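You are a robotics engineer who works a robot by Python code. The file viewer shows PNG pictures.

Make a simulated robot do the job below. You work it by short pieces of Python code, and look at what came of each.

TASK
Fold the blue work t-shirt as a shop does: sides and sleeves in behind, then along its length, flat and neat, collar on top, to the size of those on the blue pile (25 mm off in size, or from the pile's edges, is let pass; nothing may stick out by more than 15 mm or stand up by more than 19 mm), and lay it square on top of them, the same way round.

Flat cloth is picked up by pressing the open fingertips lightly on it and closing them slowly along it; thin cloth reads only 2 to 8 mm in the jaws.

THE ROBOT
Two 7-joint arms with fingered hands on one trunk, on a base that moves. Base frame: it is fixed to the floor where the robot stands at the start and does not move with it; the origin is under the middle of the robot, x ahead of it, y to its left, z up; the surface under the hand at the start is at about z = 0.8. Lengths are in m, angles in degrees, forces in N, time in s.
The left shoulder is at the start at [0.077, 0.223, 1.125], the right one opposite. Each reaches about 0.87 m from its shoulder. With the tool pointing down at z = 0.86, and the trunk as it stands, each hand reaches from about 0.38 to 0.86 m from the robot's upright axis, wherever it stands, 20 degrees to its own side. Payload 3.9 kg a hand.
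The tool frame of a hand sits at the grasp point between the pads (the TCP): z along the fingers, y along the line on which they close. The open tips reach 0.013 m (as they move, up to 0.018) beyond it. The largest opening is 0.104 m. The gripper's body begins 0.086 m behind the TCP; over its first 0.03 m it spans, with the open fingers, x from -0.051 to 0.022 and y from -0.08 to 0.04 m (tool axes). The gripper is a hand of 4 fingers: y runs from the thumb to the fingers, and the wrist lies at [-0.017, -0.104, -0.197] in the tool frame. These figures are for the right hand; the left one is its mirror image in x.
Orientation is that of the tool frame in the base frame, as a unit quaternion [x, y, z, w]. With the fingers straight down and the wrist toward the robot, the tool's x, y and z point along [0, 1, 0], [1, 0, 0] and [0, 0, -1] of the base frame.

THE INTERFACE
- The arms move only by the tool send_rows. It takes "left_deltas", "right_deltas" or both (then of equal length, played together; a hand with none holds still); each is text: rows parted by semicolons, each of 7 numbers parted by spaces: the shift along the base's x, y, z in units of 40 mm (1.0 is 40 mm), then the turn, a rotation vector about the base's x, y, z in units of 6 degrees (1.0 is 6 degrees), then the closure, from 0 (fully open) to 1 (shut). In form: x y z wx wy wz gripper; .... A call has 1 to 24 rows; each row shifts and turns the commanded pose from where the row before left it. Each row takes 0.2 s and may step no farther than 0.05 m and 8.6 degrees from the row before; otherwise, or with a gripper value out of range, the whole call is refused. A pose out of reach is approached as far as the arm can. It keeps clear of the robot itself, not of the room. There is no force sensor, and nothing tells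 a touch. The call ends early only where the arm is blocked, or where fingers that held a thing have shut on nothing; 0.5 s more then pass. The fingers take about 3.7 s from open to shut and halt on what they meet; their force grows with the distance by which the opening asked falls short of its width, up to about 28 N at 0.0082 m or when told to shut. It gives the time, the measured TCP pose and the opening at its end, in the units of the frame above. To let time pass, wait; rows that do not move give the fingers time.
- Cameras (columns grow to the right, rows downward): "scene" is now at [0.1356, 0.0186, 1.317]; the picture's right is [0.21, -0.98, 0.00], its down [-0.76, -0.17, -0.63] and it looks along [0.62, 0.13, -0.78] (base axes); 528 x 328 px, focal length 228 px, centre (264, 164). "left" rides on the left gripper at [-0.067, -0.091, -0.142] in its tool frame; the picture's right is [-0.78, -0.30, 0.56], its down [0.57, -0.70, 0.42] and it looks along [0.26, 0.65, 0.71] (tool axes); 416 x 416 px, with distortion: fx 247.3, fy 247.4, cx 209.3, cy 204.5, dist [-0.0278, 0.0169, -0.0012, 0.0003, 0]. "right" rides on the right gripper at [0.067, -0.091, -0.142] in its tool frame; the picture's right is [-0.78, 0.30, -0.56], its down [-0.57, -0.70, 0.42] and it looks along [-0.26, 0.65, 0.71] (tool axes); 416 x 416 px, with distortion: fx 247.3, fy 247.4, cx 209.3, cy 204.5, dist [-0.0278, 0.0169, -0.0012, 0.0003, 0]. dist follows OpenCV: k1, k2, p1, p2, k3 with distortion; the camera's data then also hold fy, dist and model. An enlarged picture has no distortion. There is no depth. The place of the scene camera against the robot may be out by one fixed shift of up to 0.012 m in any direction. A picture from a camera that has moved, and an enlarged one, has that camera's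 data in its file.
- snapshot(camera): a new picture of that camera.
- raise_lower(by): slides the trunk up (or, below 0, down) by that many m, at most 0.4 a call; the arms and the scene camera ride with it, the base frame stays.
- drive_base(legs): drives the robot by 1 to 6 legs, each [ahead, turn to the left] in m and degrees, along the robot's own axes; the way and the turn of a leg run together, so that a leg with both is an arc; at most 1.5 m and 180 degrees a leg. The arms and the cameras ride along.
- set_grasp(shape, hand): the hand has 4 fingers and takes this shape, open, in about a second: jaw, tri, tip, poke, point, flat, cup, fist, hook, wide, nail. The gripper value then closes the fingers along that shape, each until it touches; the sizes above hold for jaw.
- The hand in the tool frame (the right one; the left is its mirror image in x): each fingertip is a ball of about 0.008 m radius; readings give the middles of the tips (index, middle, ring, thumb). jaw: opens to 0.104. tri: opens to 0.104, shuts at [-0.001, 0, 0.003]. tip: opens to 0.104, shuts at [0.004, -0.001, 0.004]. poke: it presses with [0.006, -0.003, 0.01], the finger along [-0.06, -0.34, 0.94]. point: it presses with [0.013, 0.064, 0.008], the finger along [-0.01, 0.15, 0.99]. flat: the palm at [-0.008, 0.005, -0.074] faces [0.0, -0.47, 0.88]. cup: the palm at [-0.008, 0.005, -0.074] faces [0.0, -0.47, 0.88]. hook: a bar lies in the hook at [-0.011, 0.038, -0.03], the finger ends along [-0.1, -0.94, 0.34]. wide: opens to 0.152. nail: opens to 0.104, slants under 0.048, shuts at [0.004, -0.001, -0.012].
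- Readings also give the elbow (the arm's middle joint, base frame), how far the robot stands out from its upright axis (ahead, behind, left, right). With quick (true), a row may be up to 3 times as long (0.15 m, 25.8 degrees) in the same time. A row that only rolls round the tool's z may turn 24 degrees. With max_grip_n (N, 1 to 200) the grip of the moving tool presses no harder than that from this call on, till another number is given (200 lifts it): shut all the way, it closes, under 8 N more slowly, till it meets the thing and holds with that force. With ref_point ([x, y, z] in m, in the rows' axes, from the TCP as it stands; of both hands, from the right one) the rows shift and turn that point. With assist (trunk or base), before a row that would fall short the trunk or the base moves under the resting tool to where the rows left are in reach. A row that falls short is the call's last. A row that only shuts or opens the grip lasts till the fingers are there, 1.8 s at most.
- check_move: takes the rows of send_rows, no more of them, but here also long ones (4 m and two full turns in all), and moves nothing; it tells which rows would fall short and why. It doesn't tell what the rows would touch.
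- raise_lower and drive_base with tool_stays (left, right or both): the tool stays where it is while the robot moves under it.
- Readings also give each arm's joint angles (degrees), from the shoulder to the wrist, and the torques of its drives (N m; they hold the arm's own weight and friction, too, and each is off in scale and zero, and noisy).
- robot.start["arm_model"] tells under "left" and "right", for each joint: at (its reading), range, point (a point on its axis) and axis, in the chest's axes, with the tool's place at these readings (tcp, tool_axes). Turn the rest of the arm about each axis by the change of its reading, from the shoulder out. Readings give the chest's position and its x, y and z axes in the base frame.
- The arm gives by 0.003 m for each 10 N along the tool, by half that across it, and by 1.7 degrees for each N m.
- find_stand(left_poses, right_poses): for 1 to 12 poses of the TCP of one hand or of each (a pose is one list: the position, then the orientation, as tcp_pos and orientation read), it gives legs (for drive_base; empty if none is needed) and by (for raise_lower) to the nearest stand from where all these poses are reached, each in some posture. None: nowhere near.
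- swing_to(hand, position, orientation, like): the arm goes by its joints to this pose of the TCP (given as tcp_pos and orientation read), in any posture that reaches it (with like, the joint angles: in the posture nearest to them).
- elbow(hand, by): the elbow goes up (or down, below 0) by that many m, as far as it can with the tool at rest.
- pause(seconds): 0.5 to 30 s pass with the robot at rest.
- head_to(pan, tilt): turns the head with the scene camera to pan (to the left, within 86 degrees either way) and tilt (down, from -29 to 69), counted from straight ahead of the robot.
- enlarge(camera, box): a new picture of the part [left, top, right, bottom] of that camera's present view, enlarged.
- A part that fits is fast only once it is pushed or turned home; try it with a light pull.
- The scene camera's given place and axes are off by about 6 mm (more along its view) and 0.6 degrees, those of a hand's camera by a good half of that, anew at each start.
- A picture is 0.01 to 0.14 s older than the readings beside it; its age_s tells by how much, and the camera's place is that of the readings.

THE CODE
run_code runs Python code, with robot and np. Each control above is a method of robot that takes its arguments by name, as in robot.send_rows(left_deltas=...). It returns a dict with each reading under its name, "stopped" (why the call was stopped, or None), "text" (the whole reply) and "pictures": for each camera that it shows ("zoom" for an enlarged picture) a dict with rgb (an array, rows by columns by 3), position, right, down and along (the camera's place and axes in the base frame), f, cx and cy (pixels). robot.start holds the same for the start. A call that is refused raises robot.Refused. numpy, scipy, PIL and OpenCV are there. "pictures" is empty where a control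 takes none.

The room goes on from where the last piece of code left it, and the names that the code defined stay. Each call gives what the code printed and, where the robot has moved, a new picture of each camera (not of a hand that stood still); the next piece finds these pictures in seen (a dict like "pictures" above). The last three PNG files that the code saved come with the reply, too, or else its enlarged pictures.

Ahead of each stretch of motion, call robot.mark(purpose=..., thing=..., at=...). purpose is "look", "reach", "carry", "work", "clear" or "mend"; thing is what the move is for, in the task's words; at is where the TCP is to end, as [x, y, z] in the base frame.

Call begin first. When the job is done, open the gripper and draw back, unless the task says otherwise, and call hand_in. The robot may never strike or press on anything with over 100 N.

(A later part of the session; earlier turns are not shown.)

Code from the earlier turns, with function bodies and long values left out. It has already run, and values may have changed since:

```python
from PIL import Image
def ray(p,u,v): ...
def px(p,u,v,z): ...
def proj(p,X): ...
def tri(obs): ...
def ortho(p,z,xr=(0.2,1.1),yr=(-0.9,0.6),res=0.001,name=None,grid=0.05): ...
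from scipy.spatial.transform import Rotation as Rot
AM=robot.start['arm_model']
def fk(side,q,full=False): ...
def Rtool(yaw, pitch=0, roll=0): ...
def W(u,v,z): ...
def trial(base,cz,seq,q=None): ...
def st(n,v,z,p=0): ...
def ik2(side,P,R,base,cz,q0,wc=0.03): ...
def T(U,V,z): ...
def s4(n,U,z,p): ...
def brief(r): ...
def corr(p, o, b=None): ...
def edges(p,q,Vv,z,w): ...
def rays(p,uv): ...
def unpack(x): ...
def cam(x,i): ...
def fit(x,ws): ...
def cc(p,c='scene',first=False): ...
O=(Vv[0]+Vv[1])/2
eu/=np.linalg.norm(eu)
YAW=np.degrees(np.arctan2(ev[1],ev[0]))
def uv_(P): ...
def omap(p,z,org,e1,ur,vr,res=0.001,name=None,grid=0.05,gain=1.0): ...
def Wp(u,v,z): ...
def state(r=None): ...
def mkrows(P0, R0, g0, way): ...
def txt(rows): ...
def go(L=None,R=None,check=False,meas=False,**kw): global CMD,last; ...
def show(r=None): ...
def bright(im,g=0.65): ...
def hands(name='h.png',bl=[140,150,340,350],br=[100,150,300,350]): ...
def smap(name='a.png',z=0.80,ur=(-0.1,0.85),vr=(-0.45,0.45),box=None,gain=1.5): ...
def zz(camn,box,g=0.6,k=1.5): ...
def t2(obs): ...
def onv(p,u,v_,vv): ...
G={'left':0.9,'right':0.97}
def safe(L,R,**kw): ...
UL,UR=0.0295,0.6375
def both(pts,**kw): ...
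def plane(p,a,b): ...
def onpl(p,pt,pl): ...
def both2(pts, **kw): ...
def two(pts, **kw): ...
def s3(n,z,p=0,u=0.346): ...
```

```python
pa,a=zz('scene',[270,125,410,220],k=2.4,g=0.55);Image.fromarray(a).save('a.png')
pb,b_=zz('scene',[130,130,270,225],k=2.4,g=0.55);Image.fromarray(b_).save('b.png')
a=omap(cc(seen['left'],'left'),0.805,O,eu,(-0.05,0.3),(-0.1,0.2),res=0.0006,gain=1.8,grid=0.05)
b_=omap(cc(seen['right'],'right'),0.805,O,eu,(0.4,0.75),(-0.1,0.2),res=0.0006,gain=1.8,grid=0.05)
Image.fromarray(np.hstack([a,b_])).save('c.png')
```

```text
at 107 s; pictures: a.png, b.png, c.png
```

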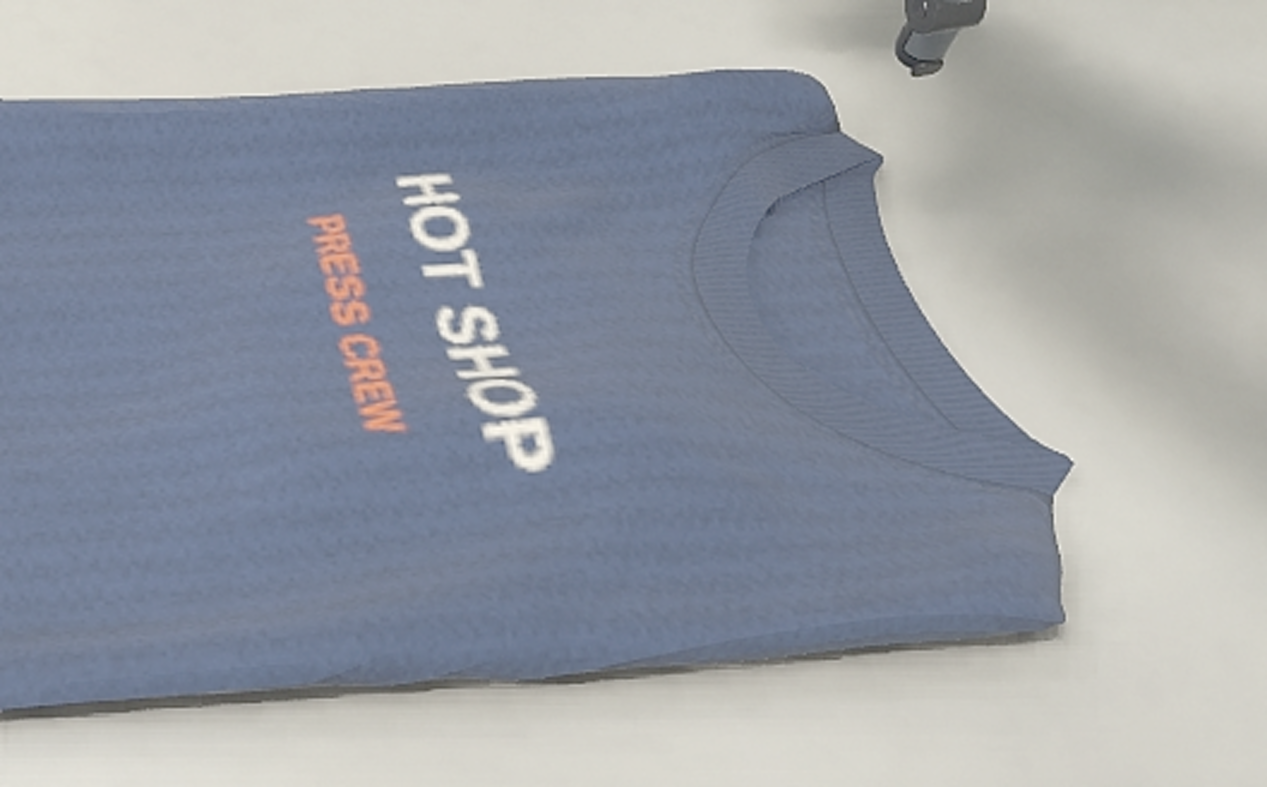

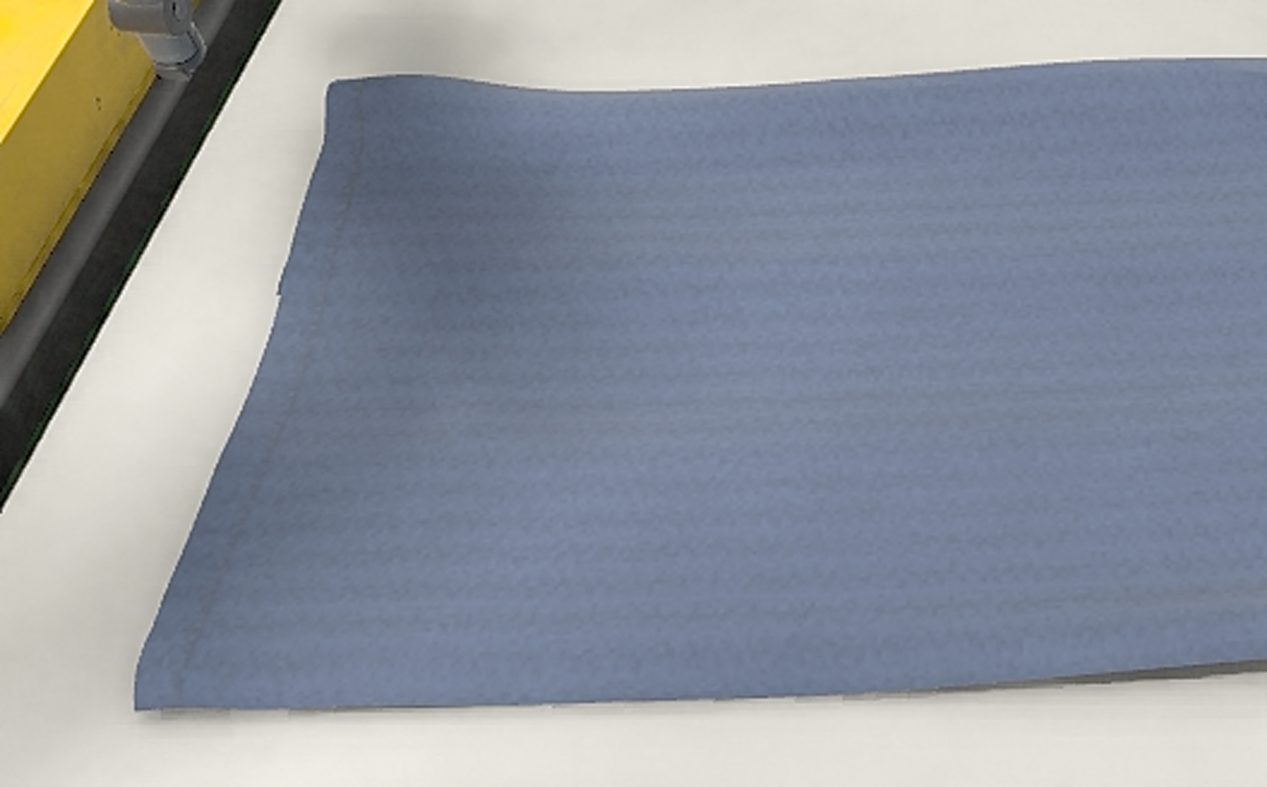

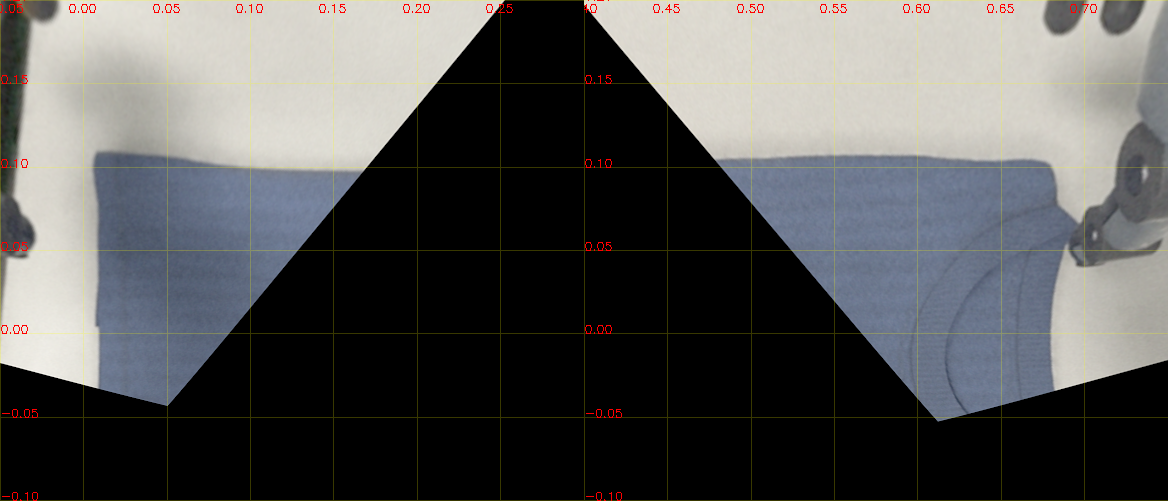

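```python
UF=0.349;VL3,VR3=0.075,-0.144
R3g=Rtool(YAW-90)
def margin(side,q): rg=np.array(AM[side]['range']);return np.minimum(q-rg[:,0],rg[:,1]-q).min()
def ik3(side,P,R,base,cz,q0): return ik2(side,P,R,base,cz,q0)
qR0=np.array([100,0,-100,80,92,-95,160.]);qL0=np.array([45,44,-30,75,84,-72,-46.])
for bx,by in ((0.114,-0.047),(0.06,-0.05),(0.06,-0.02),(0.03,0.0),(0.06,0.03)):
  for h in (5,-5,-15):
    for cz in (1.124,1.06):
        qr_,e1,_=ik2('right',Wp(UF,VR3,0.817),R3g,(bx,by,h),cz,qR0);ql_,e2,_=ik2('left',Wp(UF,VL3,0.813),R3g,(bx,by,h),cz,qL0)
        print(bx,by,h,cz,'R',round(e1),qr_.round().astype(int),'L',round(e2),ql_.round().astype(int))
f=robot.find_stand(left_poses=[list(map(float,np.r_[Wp(UF,VL3,0.813),Rot.from_matrix(R3g).as_quat()]))],right_poses=[list(map(float,np.r_[Wp(UF,VR3,0.817),Rot.from_matrix(R3g).as_quat()]))]);print(f['text'])
```

```text
0.114 -0.047 5 1.124 R 0 [ 113    3 -110   88  105  -86  169] L 0 [ 52  43 -41  73  89 -68 -46]
0.114 -0.047 5 1.06 R 0 [ 123    7 -108   91  114  -87  165] L 0 [ 57  48 -42  77  93 -71 -41]
0.114 -0.047 -5 1.124 R 0 [ 110   -8 -104   77   99  -92  163] L 0 [ 38  57 -33  84  91 -66 -43]
0.114 -0.047 -5 1.06 R 0 [ 122   -4 -102   81  108  -91  160] L 0 [ 43  62 -33  88  95 -69 -38]
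0.114 -0.047 -15 1.124 R 0 [108 -21 -98  64  92 -95 155] L 0 [ 19  67 -17  93  93 -64 -42]
0.114 -0.047 -15 1.06 R 0 [121 -16 -96  69 103 -95 153] L 0 [ 22  73 -15  96  98 -68 -38]
0.06 -0.05 5 1.124 R 0 [ 106    3 -108   77   99  -90  161] L 0 [ 63  30 -39  44  88 -71 -59]
0.06 -0.05 5 1.06 R 0 [ 117    6 -108   81  108  -90  158] L 0 [ 66  35 -41  51  91 -74 -53]
0.06 -0.05 -5 1.124 R 0 [ 103  -11 -102   62   91  -95  153] L 0 [ 49  48 -35  64  90 -69 -51]
0.06 -0.05 -5 1.06 R 0 [ 114   -7 -102   67  102  -95  151] L 0 [ 53  54 -36  69  94 -73 -46]
0.06 -0.05 -15 1.124 R 9 [ 98 -21 -94  55  78 -97 146] L 0 [ 33  62 -23  76  93 -68 -48]
0.06 -0.05 -15 1.06 R 2 [ 109  -21  -91   52   87 -101  143] L 0 [ 36  67 -24  80  98 -71 -44]
0.06 -0.02 5 1.124 R 0 [ 108    8 -110   85   99  -88  163] L 0 [ 63  29 -41  47  87 -69 -55]
0.06 -0.02 5 1.06 R 0 [ 118   11 -110   89  107  -88  160] L 0 [ 66  34 -43  54  90 -73 -49]
0.06 -0.02 -5 1.124 R 0 [ 105   -5 -104   72   93  -92  156] L 0 [ 49  47 -36  67  89 -68 -47]
0.06 -0.02 -5 1.06 R 0 [ 116   -1 -104   76  103  -92  153] L 0 [ 54  52 -37  71  93 -71 -42]
0.06 -0.02 -15 1.124 R 0 [102 -19 -99  56  85 -95 146] L 0 [ 34  60 -26  78  91 -66 -44]
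0.06 -0.02 -15 1.06 R 0 [115 -14 -98  62  96 -95 146] L 0 [ 38  66 -26  82  96 -69 -40]
0.03 0.0 5 1.124 R 0 [ 105   12 -110   84   95  -89  159] L 5 [ 75  18 -43  21  91 -67 -66]
0.03 0.0 5 1.06 R 0 [ 115   15 -110   87  103  -89  157] L 0 [ 79  20 -41  23  90 -73 -62]
0.03 0.0 -5 1.124 R 0 [ 102   -2 -104   70   90  -92  151] L 0 [ 56  39 -36  53  87 -69 -52]
0.03 0.0 -5 1.06 R 0 [ 113    1 -105   74   99  -92  150] L 0 [ 60  45 -39  59  91 -72 -46]
0.03 0.0 -15 1.124 R 0 [ 99 -19 -99  52  82 -95 141] L 0 [ 42  55 -29  68  90 -67 -46]
0.03 0.0 -15 1.06 R 0 [111 -13 -98  58  93 -95 141] L 0 [ 46  61 -30  73  94 -70 -42]
0.06 0.03 5 1.124 R 0 [ 108   17 -112   97   95  -86  165] L 0 [ 63  26 -43  50  85 -67 -49]
0.06 0.03 5 1.06 R 0 [ 118   20 -112  100  104  -85  162] L 0 [ 67  31 -45  57  88 -70 -43]
0.06 0.03 -5 1.124 R 0 [ 107    5 -107   85   93  -88  159] L 0 [ 51  44 -39  69  86 -66 -41]
0.06 0.03 -5 1.06 R 0 [ 118    8 -107   89  102  -88  156] L 0 [ 55  49 -40  74  90 -69 -37]
0.06 0.03 -15 1.124 R 0 [ 105   -8 -102   73   88  -92  151] L 0 [ 36  58 -30  81  88 -64 -38]
0.06 0.03 -15 1.06 R 0 [ 116   -4 -101   77   98  -91  149] L 0 [ 41  63 -30  85  92 -67 -34]
legs: [[0.15, 0.0]]
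by: 0.0
at 107 s; pictures: scene
```

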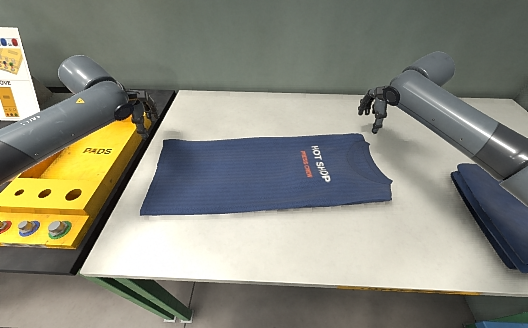

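```python
CMD=state();CMD['right']=(CMD['right'][0]+[0,0,0.0012],CMD['right'][1])
bc=np.array([0.114,-0.047,0]);DH=22.5
def pre(P,R,a=DH):
    Rz=Rot.from_euler('z',a,degrees=True).as_matrix();return Rz@(np.array(P)-bc)+bc,Rz@R
g3=0.28
PLh,RLh=pre(Wp(UF,VL3,0.89),R3g);PRh,RRh=pre(Wp(UF,VR3,0.89),R3g)
print(uv_(PLh),uv_(PRh))
L=[(PLh+[0,0,0.02],RLh,g3,12),(PLh,RLh,g3,2)];R=[(PRh+[0,0,0.02],RRh,g3,12),(PRh,RRh,g3,2)]
L2=[(PLh-[0,0,0.075],RLh,g3,3),(PLh+[0,0,0.1],RLh,1,4)];R2=[(PRh-[0,0,0.075],RRh,g3,3),(PRh+[0,0,0.1],RRh,1,4)]
print(robot.check_move(left_deltas=txt(mkrows(*CMD['left'],G['left'],L+L2)),right_deltas=txt(mkrows(*CMD['right'],G['right'],R+R2)))['text'])
```

```text
[[0.0821 0.0444]] [[ 0.1659 -0.1579]]
every row is in reach
left fingertips at the last pose, as now bent (base frame): [[0.654, 0.371, 0.986], [0.669, 0.387, 0.986], [0.684, 0.403, 0.989], [0.597, 0.441, 0.987]]
right fingertips at the last pose, as now bent (base frame): [[0.516, 0.228, 0.985], [0.501, 0.213, 0.985], [0.486, 0.197, 0.989], [0.444, 0.282, 0.986]]
at 107 s; pictures: scene
```

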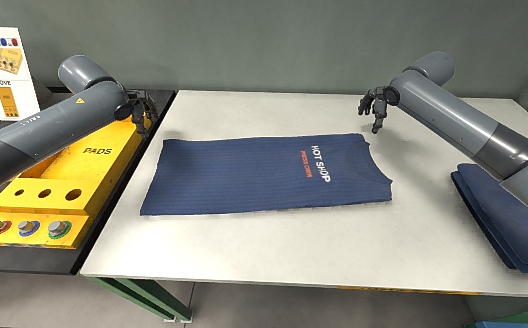

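```python
robot.mark(purpose='reach',thing='the blue work t-shirt, middle of both long edges',at=[float(v) for v in Wp(UF,VR3,0.82)])
if safe([(PLh+[0,0,0.01],RLh,g3,10)],[(Wp(0.43,-0.135,0.915),Rtool(YAW-58),g3,10)]):
    r=robot.drive_base(legs=[[0,-22.5]],tool_stays='right');last=r;print(r['stopped'])
    CMD=state();show()
```

```text
left uv [0.0824 0.0439] z 0.9 err [-0.4 -0.5  0. ] [-0.1 -0.  -0.2] w 0.074 q [49.7, 62.8, -38.2, 86.8, 98.7, -69.1, -38.1] tq [16.89, 8.66, 8.98, 2.77, -0.33, 0.5, 0.1]
   tips [[-0.0115, 0.0445, 0.0043], [0.0105, 0.0448, 0.0042], [0.033, 0.0445, 0.0006], [-0.0008, -0.0464, 0.0033]] tip z [0.8958 0.8959 0.8995 0.8966]
right uv [ 0.4315 -0.1361] z 0.9141 err [-0.3 -1.8 -0.9] [-0.2 -0.1  0.1] w 0.074 q [74.3, 52.2, -75.6, 129.6, 60.6, -115.4, 141.9] tq [15.34, 4.2, 9.65, 0.37, -1.2, -0.62, 0.09]
   tips [[0.0115, 0.0452, 0.0038], [-0.011, 0.0448, 0.0042], [-0.0329, 0.0452, -0.0006], [-0.0001, -0.0461, 0.0034]] tip z [0.9104 0.9101 0.9149 0.9105]
t 110.0 chest [0.1138, -0.0479, 1.1241] [0.1148, -0.052, 19.5]
None
left uv [0.3443 0.0753] z 0.9005 err [0. 0. 0.] [0. 0. 0.] w 0.074 q [49.4, 62.5, -37.6, 86.6, 98.4, -69.5, -38.4] tq [16.62, 7.77, 8.91, 2.33, -0.37, 0.55, 0.08]
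   tips [[-0.0115, 0.0445, 0.0043], [0.0105, 0.0448, 0.0042], [0.033, 0.0445, 0.0006], [-0.0008, -0.0464, 0.0033]] tip z [0.8964 0.8965 0.9    0.897 ]
right uv [ 0.4276 -0.1346] z 0.9139 err [0. 0. 0.] [0. 0. 0.] w 0.074 q [85.2, 22.5, -80.1, 108.3, 57.4, -108.9, 130.1] tq [15.68, 4.04, 10.63, 0.05, -1.26, -0.41, 0.08]
   tips [[0.0115, 0.0452, 0.0038], [-0.011, 0.0448, 0.0042], [-0.0329, 0.0452, -0.0006], [-0.0001, -0.0461, 0.0034]] tip z [0.9099 0.9096 0.9145 0.9106]
t 114.3 chest [0.1133, -0.0474, 1.1243] [0.1135, -0.0516, -2.5]
at 114 s; pictures: scene, right, left
```

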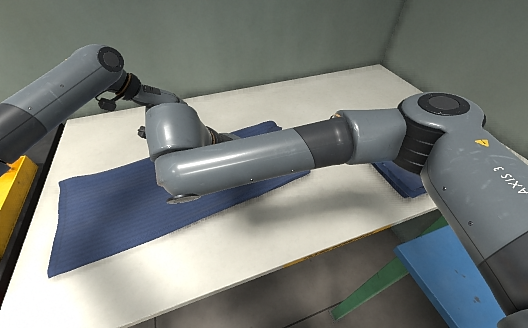

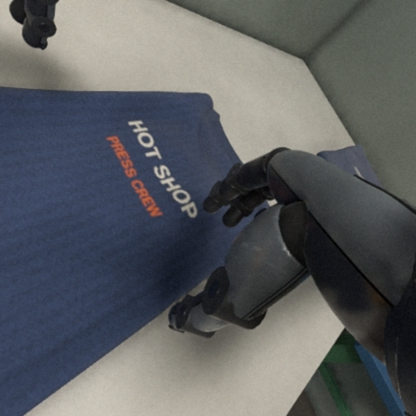

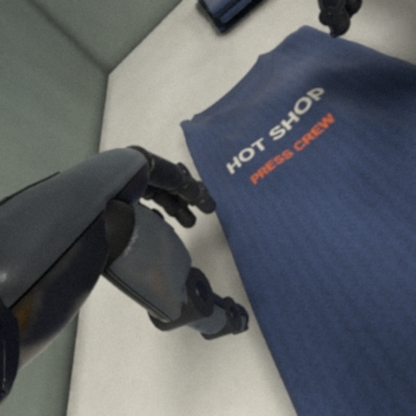

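```python
a=omap(cc(seen['left'],'left'),0.808,O,eu,(0.1,0.8),(-0.25,0.2),res=0.001,gain=1.8,grid=0.05)
b_=omap(cc(seen['right'],'right'),0.808,O,eu,(0.1,0.8),(-0.25,0.2),res=0.001,gain=1.8,grid=0.05)
Image.fromarray(np.hstack([a,b_])).save('a.png')
omap(cc(seen['scene']),0.803,O,eu,(-0.1,1.0),(-0.4,0.25),res=0.001,gain=1.5,name='b.png')
pc,a=zz('left',[180,0,416,236],k=2,g=0.55);pd_,b_=zz('right',[0,60,260,320],k=2,g=0.55);Image.fromarray(np.hstack([a,b_])).save('c.png')
CMD['right']=(CMD['right'][0]+[0,0,0.001],CMD['right'][1])
L=[(Wp(UF,VL3,0.87),R3g,g3,6),(Wp(UF,VL3,0.835),R3g,g3,3)];R=[(Wp(UF+0.005,VR3,0.88),Rtool(YAW-87),g3,6),(Wp(UF,VR3,0.838),R3g,g3,3)]
L2=[(Wp(UF,VL3,0.812),R3g,g3,2),(Wp(UF,VL3,1.0),R3g,1,5),(Wp(UF,VL3,1.18),R3g,1,5)];R2=[(Wp(UF,VR3,0.815),R3g,g3,2),(Wp(UF,VR3,1.0),R3g,1,5),(Wp(UF,VR3,1.18),R3g,1,5)]
print(robot.check_move(left_deltas=txt(mkrows(*CMD['left'],G['left'],L+L2)),right_deltas=txt(mkrows(*CMD['right'],G['right'],R+R2)))['text'])
```

```text
right hand would fall short: row 20, 21 (row 20: the arm would meet the robot's body; short by 0.025 m and 0.0 degrees; the last pose is in reach with the trunk moved by 0.1 m; with assist the robot looks for a place from which the rows are in reach)
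left fingertips at the last pose, as now bent (base frame): [[0.773, 0.132, 1.176], [0.793, 0.14, 1.176], [0.814, 0.149, 1.179], [0.747, 0.219, 1.177]]
right fingertips at the last pose, as now bent (base frame): [[0.592, 0.052, 1.175], [0.572, 0.043, 1.175], [0.552, 0.034, 1.179], [0.546, 0.131, 1.176]]
at 114 s; pictures: scene, a.png, b.png, c.png
```

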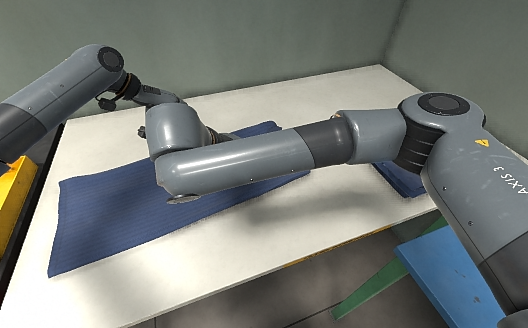

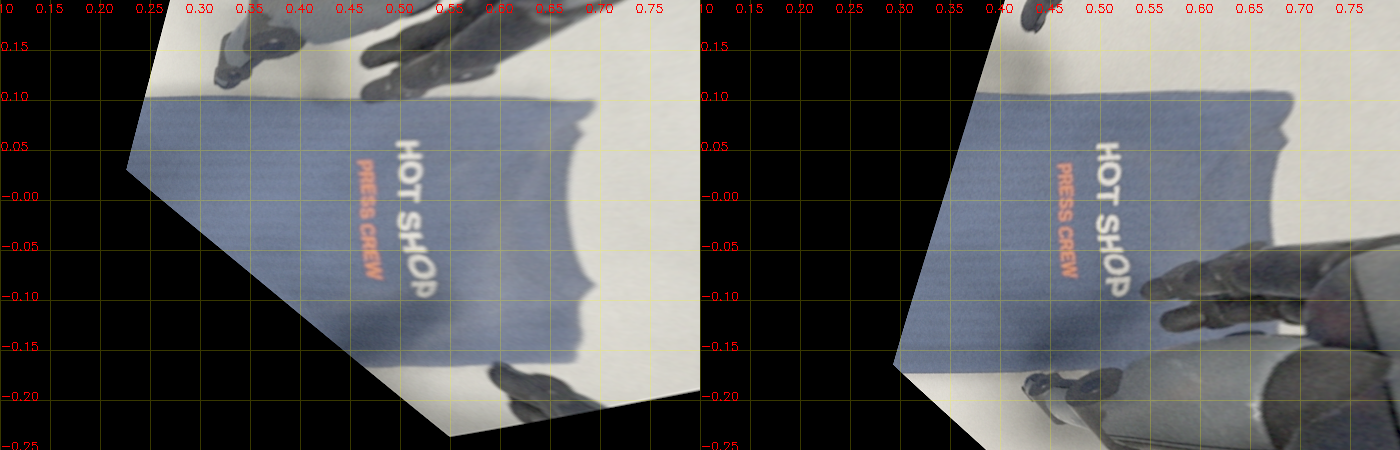

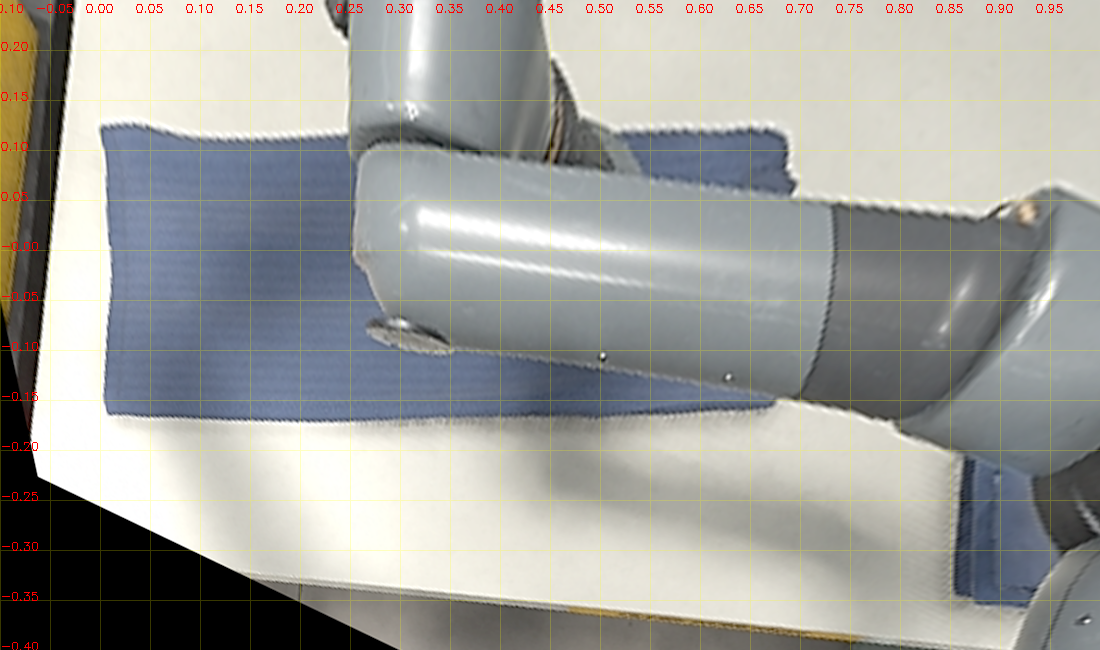

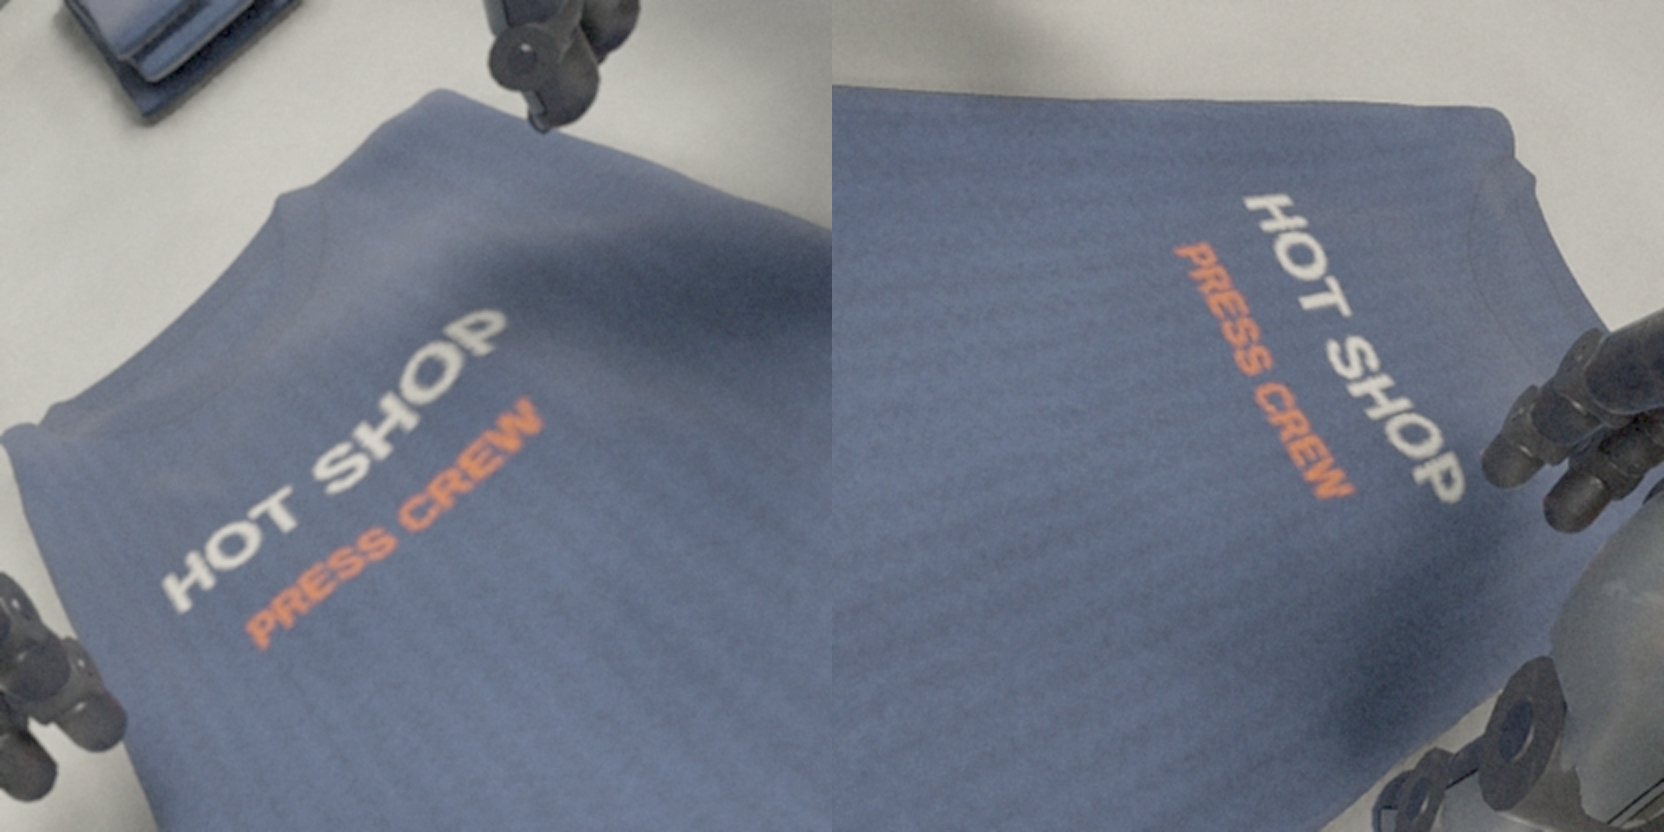

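```python
VL3,VR3=0.076,-0.146
L=[(Wp(UF,VL3,0.87),R3g,g3,6),(Wp(UF,VL3,0.835),R3g,g3,3),(Wp(UF,VL3,0.822),R3g,g3,2)];R=[(Wp(UF+0.005,VR3,0.88),Rtool(YAW-87),g3,6),(Wp(UF,VR3,0.838),R3g,g3,3),(Wp(UF,VR3,0.825),R3g,g3,2)]
if safe(L,R): hands(bl=[100,100,400,400],br=[16,100,316,400]);
```

```text
left uv [0.3491 0.0762] z 0.8214 err [ 0.2 -0.  -0.6] [0.2 0.  0. ] w 0.074 q [45.5, 57.6, -40.9, 82.3, 94.9, -63.7, -42.8] tq [16.27, 7.83, 8.76, 3.06, -0.38, 0.55, 0.01]
   tips [[-0.0115, 0.0445, 0.0043], [0.0105, 0.0448, 0.0042], [0.033, 0.0445, 0.0006], [-0.0008, -0.0464, 0.0033]] tip z [0.8169 0.817  0.8207 0.8183]
right uv [ 0.3491 -0.146 ] z 0.8235 err [ 0.  -0.1 -1.5] [-0.   0.1 -0.2] w 0.074 q [99.5, -2.4, -95.9, 81.0, 87.7, -101.4, 165.2] tq [14.03, 5.65, 8.62, -2.39, -1.04, -0.7, 0.11]
   tips [[0.0115, 0.0452, 0.0038], [-0.011, 0.0448, 0.0042], [-0.0329, 0.0452, -0.0006], [-0.0001, -0.0461, 0.0034]] tip z [0.8197 0.8193 0.8241 0.8201]
t 117.0 chest [0.1134, -0.0476, 1.124] [0.1135, -0.0516, -2.5]
at 117 s; pictures: scene, right, left, h.png
```

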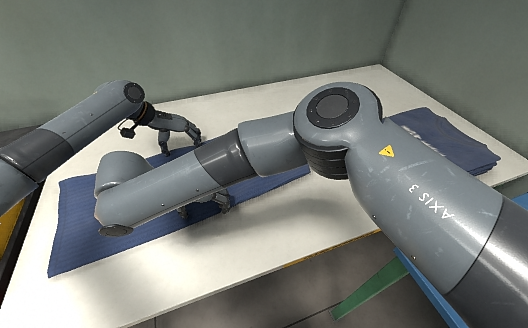

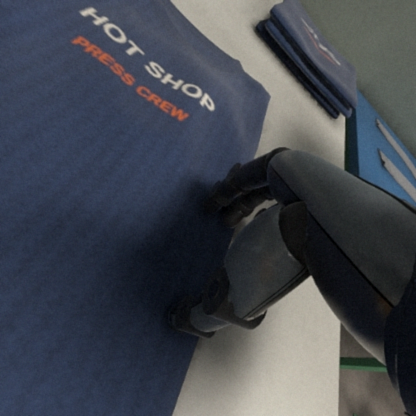

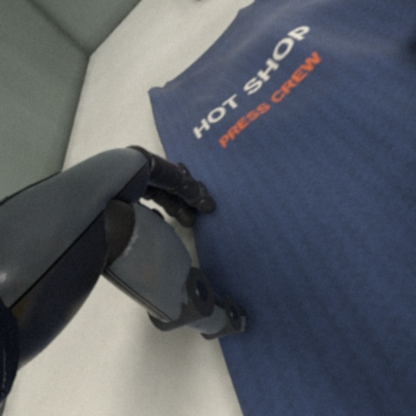

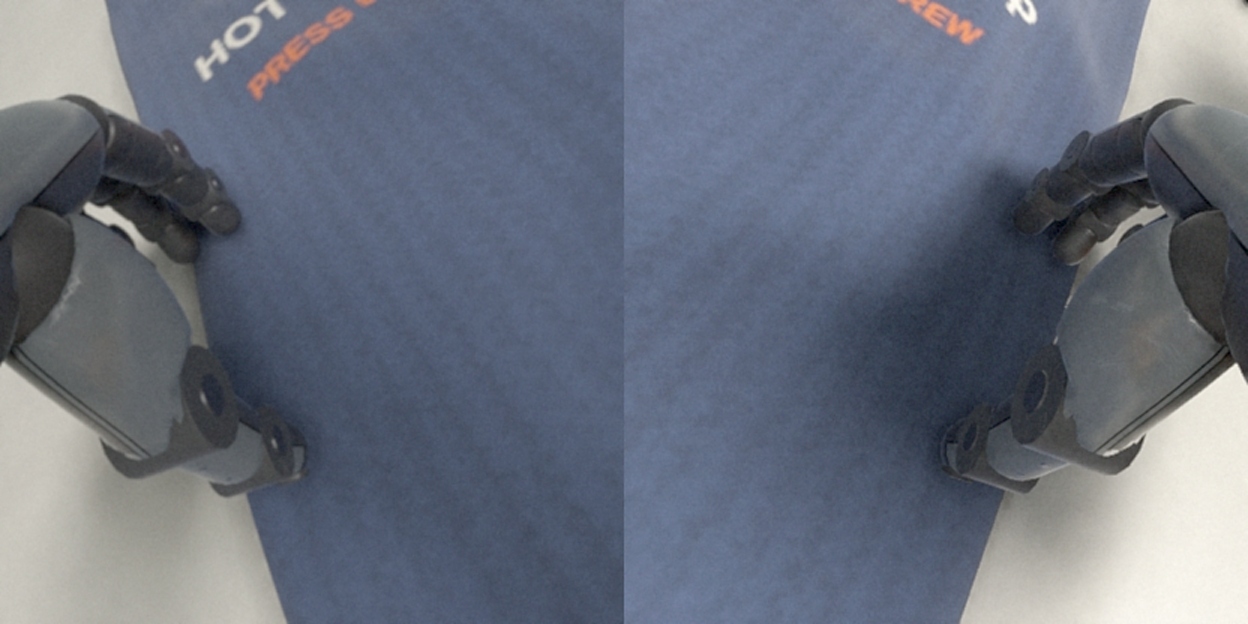

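```python
VL3=0.074
safe([(Wp(UF,VL3,0.8135),R3g,g3,2)],[(Wp(UF,VR3,0.8165),R3g,g3,2)]);
```

```text
left uv [0.3489 0.0735] z 0.8143 err [-0.5 -0.1  0.8] [0.2 0.  0. ] w 0.0744 q [44.7, 57.3, -41.1, 82.5, 94.5, -62.9, -43.0] tq [15.86, 7.92, 8.83, 3.07, -0.33, 0.62, 0.01]
   tips [[-0.0115, 0.0445, 0.0043], [0.0105, 0.0448, 0.0042], [0.033, 0.0445, 0.0006], [-0.0008, -0.0464, 0.0033]] tip z [0.8098 0.8099 0.8136 0.8112]
right uv [ 0.349  -0.1462] z 0.8175 err [-0.2 -0.1  1. ] [-0.1 -0.  -0.2] w 0.0744 q [98.9, -3.0, -96.5, 80.3, 87.2, -101.0, 165.2] tq [13.0, 4.4, 7.42, -2.11, -0.68, -0.27, 0.07]
   tips [[0.0115, 0.0452, 0.0038], [-0.011, 0.0448, 0.0042], [-0.0329, 0.0452, -0.0006], [-0.0001, -0.0461, 0.0034]] tip z [0.8138 0.8134 0.8182 0.814 ]
t 117.8 chest [0.1126, -0.0476, 1.1239] [0.1135, -0.0516, -2.5]
at 118 s; pictures: scene, right, left
```

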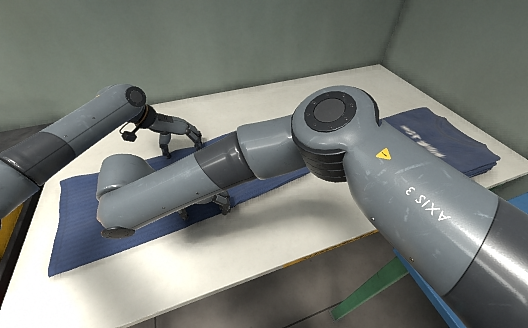

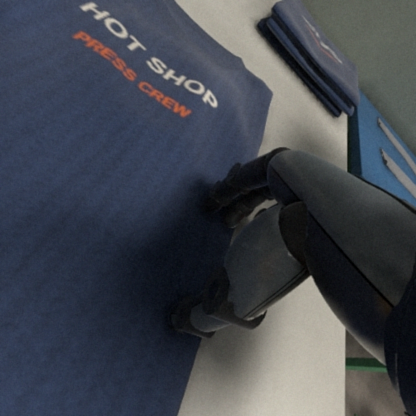

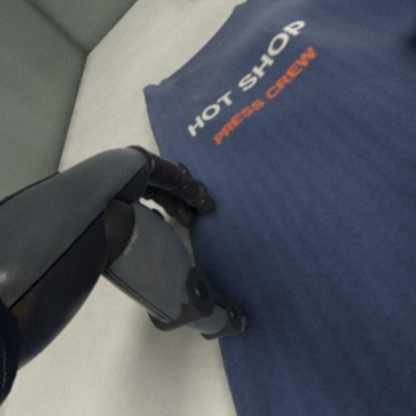

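```python
safe([(Wp(UF,VL3,0.810),R3g,g3,1)],[(Wp(UF,VR3,0.816),R3g,g3,1)]);
```

```text
left uv [0.3495 0.0733] z 0.8115 err [-0.5 -0.7  1.5] [ 0.2 -0.2  0. ] w 0.0752 q [44.5, 57.1, -41.1, 82.3, 94.4, -62.6, -43.2] tq [14.45, 8.19, 8.1, 2.93, -0.38, 0.44, -0.02]
   tips [[-0.0115, 0.0445, 0.0043], [0.0105, 0.0448, 0.0042], [0.033, 0.0445, 0.0006], [-0.0008, -0.0464, 0.0033]] tip z [0.8071 0.8073 0.811  0.8082]
right uv [ 0.3491 -0.1462] z 0.8174 err [-0.2 -0.2  1.4] [-0.2 -0.  -0.1] w 0.074 q [98.9, -3.1, -96.5, 80.3, 87.1, -101.0, 165.2] tq [12.35, 4.58, 7.34, -1.83, -0.55, -0.24, 0.08]
   tips [[0.0115, 0.0452, 0.0038], [-0.011, 0.0448, 0.0042], [-0.0329, 0.0452, -0.0006], [-0.0001, -0.0461, 0.0034]] tip z [0.8138 0.8134 0.8182 0.8138]
t 118.5 chest [0.1124, -0.0477, 1.1238] [0.1135, -0.0516, -2.5]
at 118 s; pictures: scene
```

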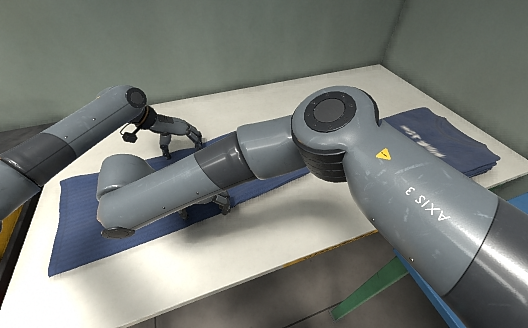

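```python
robot.mark(purpose='work',thing='the blue work t-shirt: pinch the middle for the fold along its length',at=[float(v) for v in Wp(UF,VR3,0.817)])
safe([(Wp(UF,VL3,0.8092),R3g,g3,1),(Wp(UF,VL3,0.8092),R3g,1,17),(Wp(UF,VL3,0.8092),R3g,1,2)],[(Wp(UF,VR3,0.8155),R3g,g3,1),(Wp(UF,VR3,0.8155),R3g,1,17),(Wp(UF,VR3,0.8155),R3g,1,2)])
hands(bl=[130,130,350,350],br=[70,130,290,350])
S_={k:robot.snapshot(camera=k)['pictures'][k] for k in ('left','right','scene')}
a=omap(cc(S_['left'],'left'),0.808,O,eu,(0.1,0.8),(-0.25,0.2),res=0.001,gain=1.8,grid=0.05)
b_=omap(cc(S_['right'],'right'),0.808,O,eu,(0.1,0.8),(-0.25,0.2),res=0.001,gain=1.8,grid=0.05)
Image.fromarray(np.hstack([a,b_])).save('a.png')
omap(cc(S_['scene']),0.803,O,eu,(-0.1,1.0),(-0.4,0.25),res=0.001,gain=1.5,name='b.png');
```

```text
left uv [0.3497 0.0731] z 0.8114 err [-0.6 -1.   2.2] [ 0.2 -0.2  0. ] w 0.0084 q [44.5, 57.1, -41.1, 82.3, 94.4, -62.6, -43.2] tq [14.5, 7.81, 6.97, 2.72, -0.47, 0.27, 0.02]
   tips [[-0.008, 0.0119, 0.0039], [0.0114, 0.0138, 0.0044], [0.0299, 0.0076, 0.0001], [0.0001, -0.0068, 0.0008]] tip z [0.8075 0.807  0.8114 0.8106]
right uv [ 0.3495 -0.1464] z 0.8178 err [-0.2 -0.7  2.3] [-0.2 -0.2 -0.2] w 0.012 q [98.9, -3.0, -96.5, 80.3, 87.1, -101.1, 165.3] tq [11.63, 4.16, 7.41, -1.65, -0.43, 0.12, 0.04]
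   tips [[0.0086, 0.0162, 0.004], [-0.0113, 0.0154, 0.0043], [-0.03, 0.0104, 0.001], [0.0006, -0.0048, -0.0005]] tip z [0.8139 0.8136 0.8168 0.8183]
t 127.5 chest [0.1122, -0.048, 1.1238] [0.1135, -0.0516, -2.5]
at 128 s; pictures: scene, right, left, h.png, a.png, b.png
```

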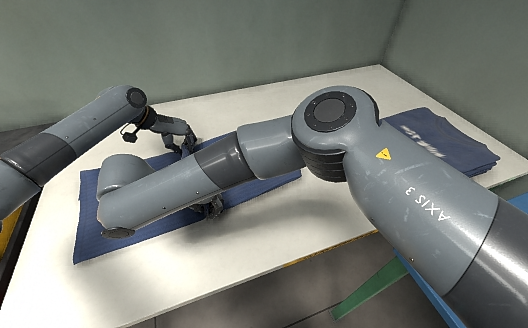

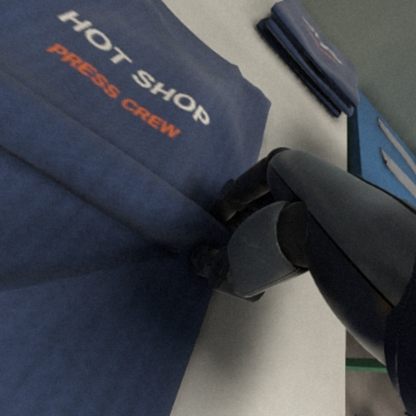

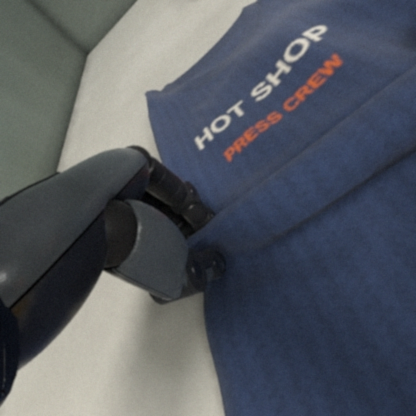

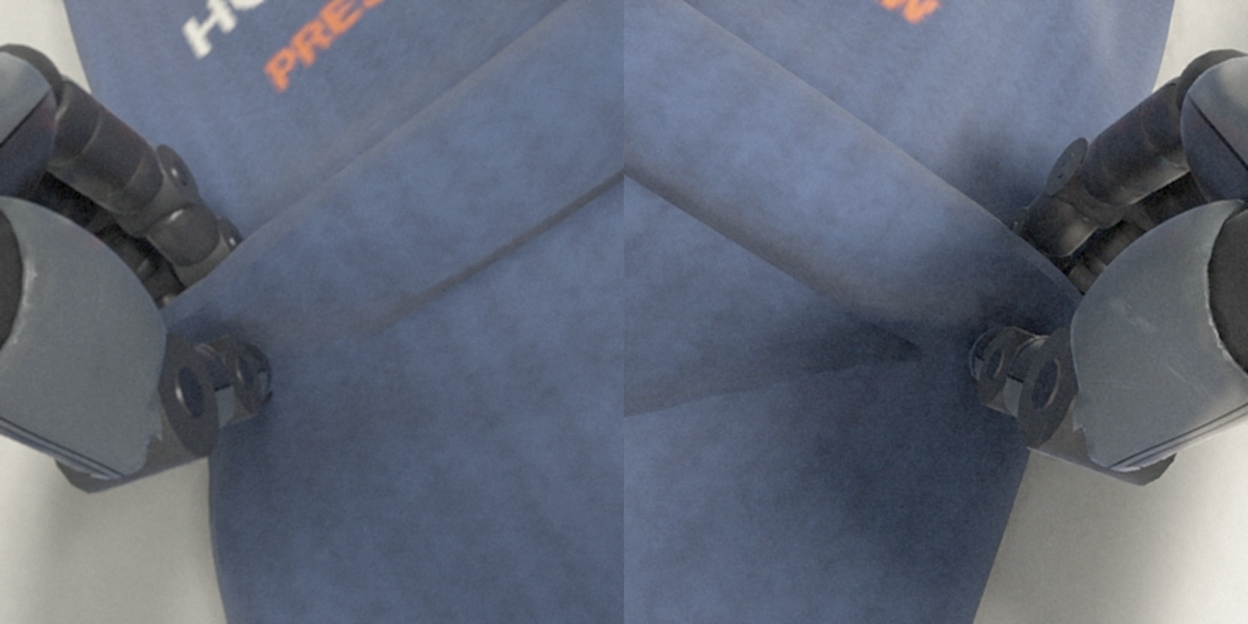

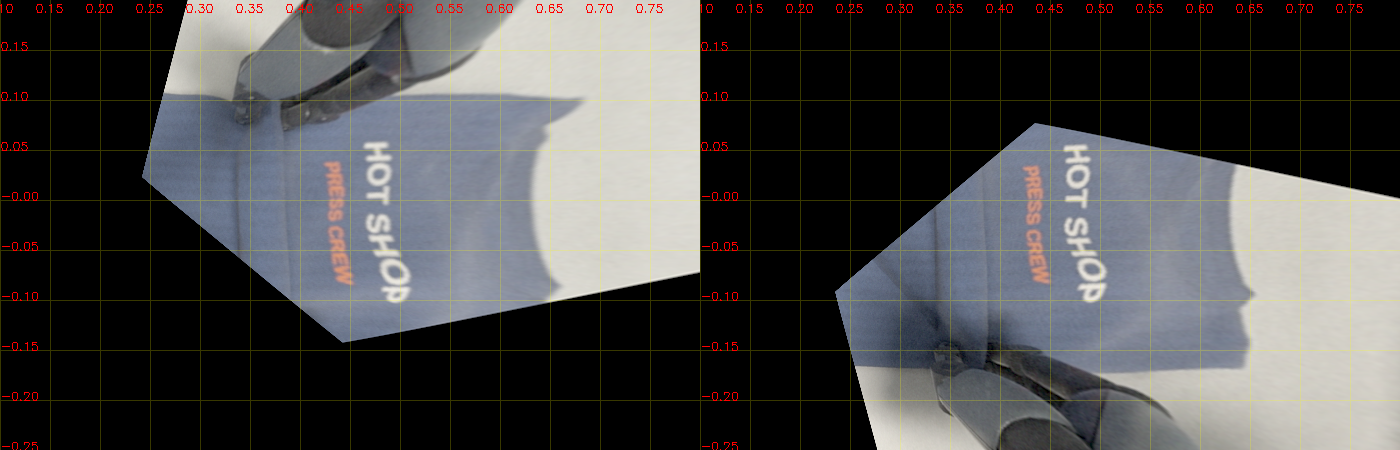

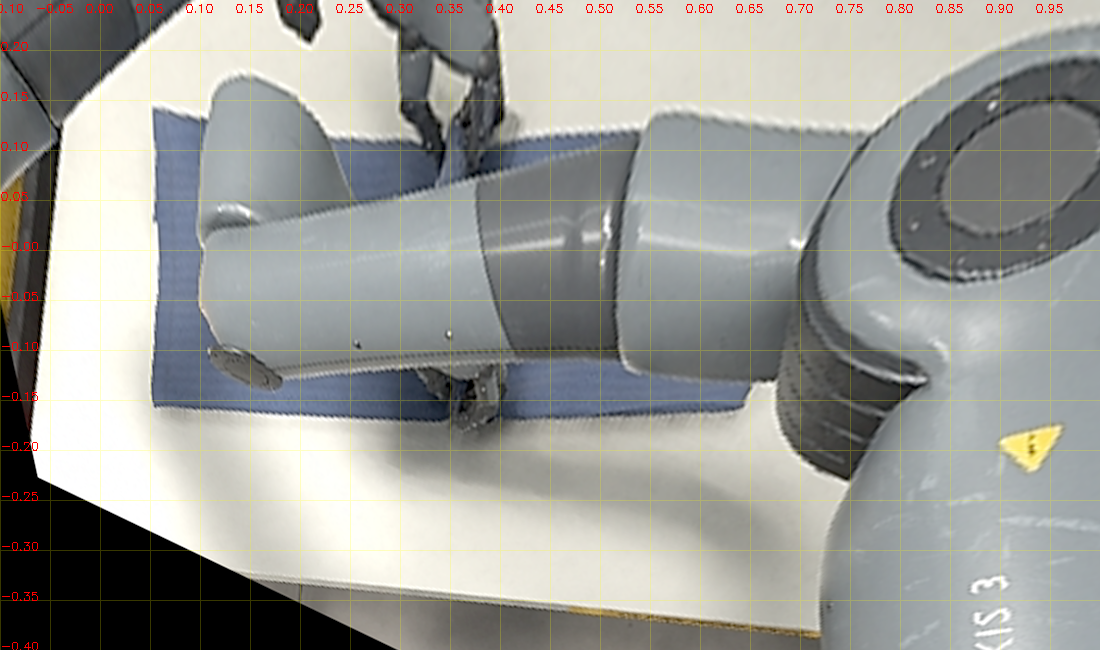

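```python
robot.mark(purpose='work',thing='the blue work t-shirt: fold it along its length',at=[float(v) for v in Wp(UF,VR3,1.21)])
if safe([(Wp(UF,VL3,0.825),R3g,1,2),(Wp(UF,VL3,0.96),R3g,1,7)],[(Wp(UF,VR3,0.831),R3g,1,2),(Wp(UF,VR3,0.966),R3g,1,7)]):
    hands(bl=[0,0,416,416],br=[0,0,416,416]);
```

```text
left uv [0.3497 0.0733] z 0.9598 err [-0.4 -0.9 -0.2] [0.3 0.1 0.2] w 0.0072 q [54.4, 63.7, -35.6, 87.4, 99.5, -75.0, -34.3] tq [17.18, 8.43, 9.53, 1.89, -0.29, 0.54, -0.02]
   tips [[-0.008, 0.0119, 0.0039], [0.0114, 0.0138, 0.0044], [0.0303, 0.0067, -0.0005], [0.0001, -0.0068, 0.0008]] tip z [0.9558 0.9553 0.9603 0.959 ]
right uv [ 0.3494 -0.1467] z 0.965 err [-0.5 -0.7 -1. ] [-0.   0.1 -0.1] w 0.0088 q [124.0, 5.8, -94.2, 85.6, 109.8, -100.1, 159.3] tq [13.75, 10.42, 7.98, -5.12, -1.05, -0.85, 0.05]
   tips [[0.0083, 0.0148, 0.0036], [-0.0111, 0.0154, 0.0043], [-0.0292, 0.0089, 0.0011], [0.0006, -0.0048, 0.0004]] tip z [0.9614 0.9607 0.964  0.9646]
t 129.9 chest [0.1133, -0.0475, 1.1235] [0.1135, -0.0516, -2.5]
at 130 s; pictures: scene, right, left, h.png
```

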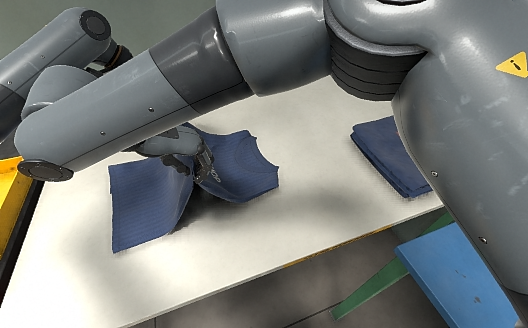

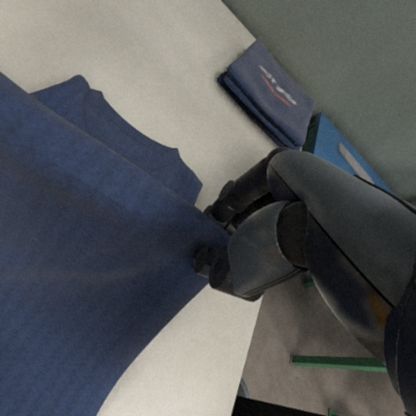

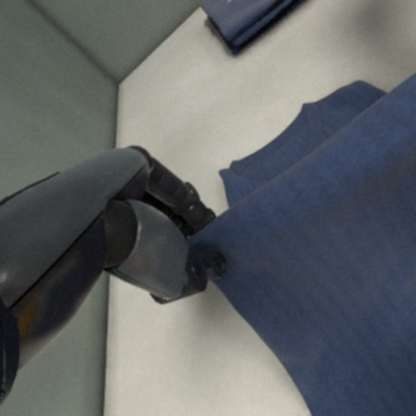

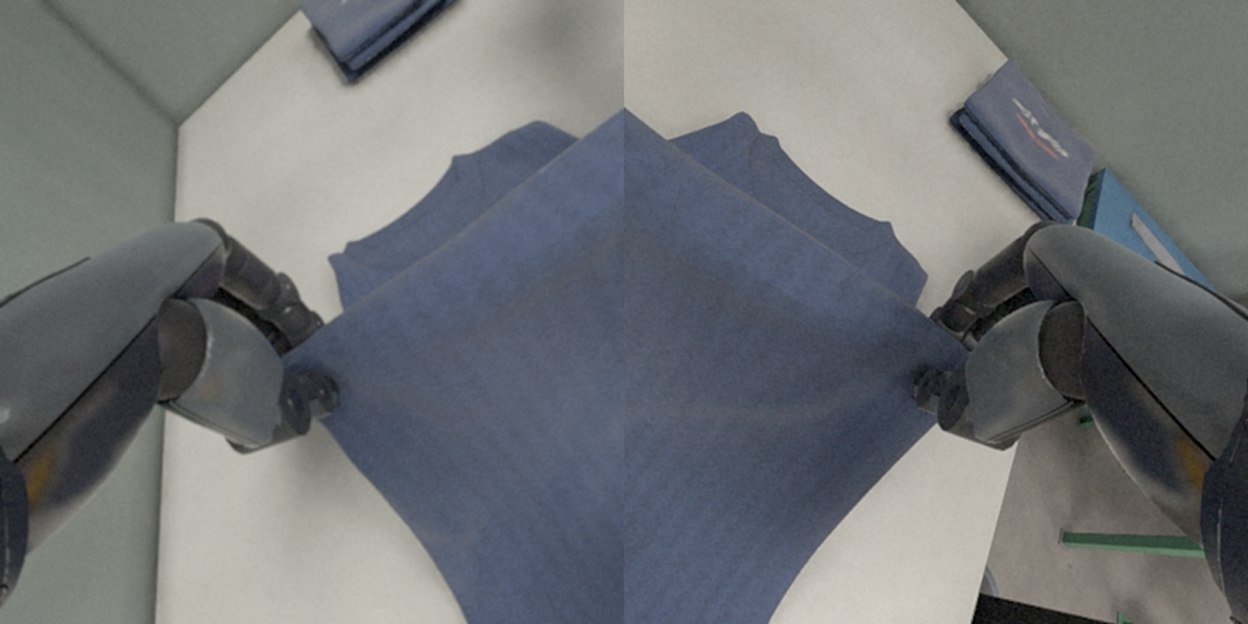

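```python
r=robot.raise_lower(by=0.14);last=r;print(r['stopped']);CMD=state();CMD['right']=(CMD['right'][0]+[0,0,0.001],CMD['right'][1]);show()
if safe([(Wp(UF,VL3,1.17),R3g,1,5)],[(Wp(UF,VR3,1.175),R3g,1,5)]):
    hands(bl=[0,0,416,416],br=[0,0,416,416]);
    pa,a=zz('scene',[80,90,330,300],k=2.2,g=0.55);Image.fromarray(a).save('a.png')
```

```text
None
left uv [0.3495 0.0747] z 1.0992 err [0. 0. 0.] [0. 0. 0.] w 0.0072 q [54.5, 63.7, -36.0, 87.3, 99.7, -74.8, -34.5] tq [17.4, 8.28, 9.57, 1.83, -0.24, 0.59, 0.01]
   tips [[-0.008, 0.0119, 0.0039], [0.0114, 0.0138, 0.0044], [0.0303, 0.0067, -0.0005], [0.0001, -0.0068, 0.0008]] tip z [1.0952 1.0947 1.0997 1.0984]
right uv [ 0.3487 -0.1459] z 1.1043 err [ 0.  0. -1.] [0. 0. 0.] w 0.0088 q [123.9, 5.5, -94.2, 85.5, 109.7, -100.1, 159.4] tq [14.36, 10.75, 7.84, -5.17, -1.02, -0.84, 0.07]
   tips [[0.0083, 0.0148, 0.0036], [-0.0111, 0.0154, 0.0043], [-0.0292, 0.0089, 0.0011], [0.0006, -0.0048, 0.0004]] tip z [1.1007 1.1    1.1033 1.1039]
t 133.3 chest [0.1141, -0.0473, 1.2646] [0.1135, -0.0516, -2.5]
left uv [0.3494 0.0727] z 1.1714 err [-1.  -0.9  1.4] [-0.1 -0.  -0.3] w 0.0072 q [61.0, 64.2, -33.2, 85.1, 102.1, -81.9, -32.2] tq [16.65, 8.09, 9.15, 2.18, -0.32, 0.65, 0.06]
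   tips [[-0.008, 0.0119, 0.0039], [0.0114, 0.0138, 0.0044], [0.0303, 0.0067, -0.0005], [0.0001, -0.0068, 0.0008]] tip z [1.1675 1.167  1.1719 1.1706]
right uv [ 0.3498 -0.1474] z 1.1749 err [-1.  -1.3 -0.1] [-0.1 -0.2 -0.1] w 0.0088 q [128.0, 9.4, -89.2, 84.1, 112.1, -106.4, 156.1] tq [13.21, 9.91, 6.93, -5.69, -1.17, -0.64, 0.14]
   tips [[0.0083, 0.0148, 0.0036], [-0.0111, 0.0154, 0.0043], [-0.0292, 0.0089, 0.0011], [0.0006, -0.0048, 0.0004]] tip z [1.1714 1.1706 1.1737 1.1745]
t 134.9 chest [0.1135, -0.0479, 1.2645] [0.1135, -0.0516, -2.5]
at 136 s; pictures: scene, right, left, h.png, a.png
```

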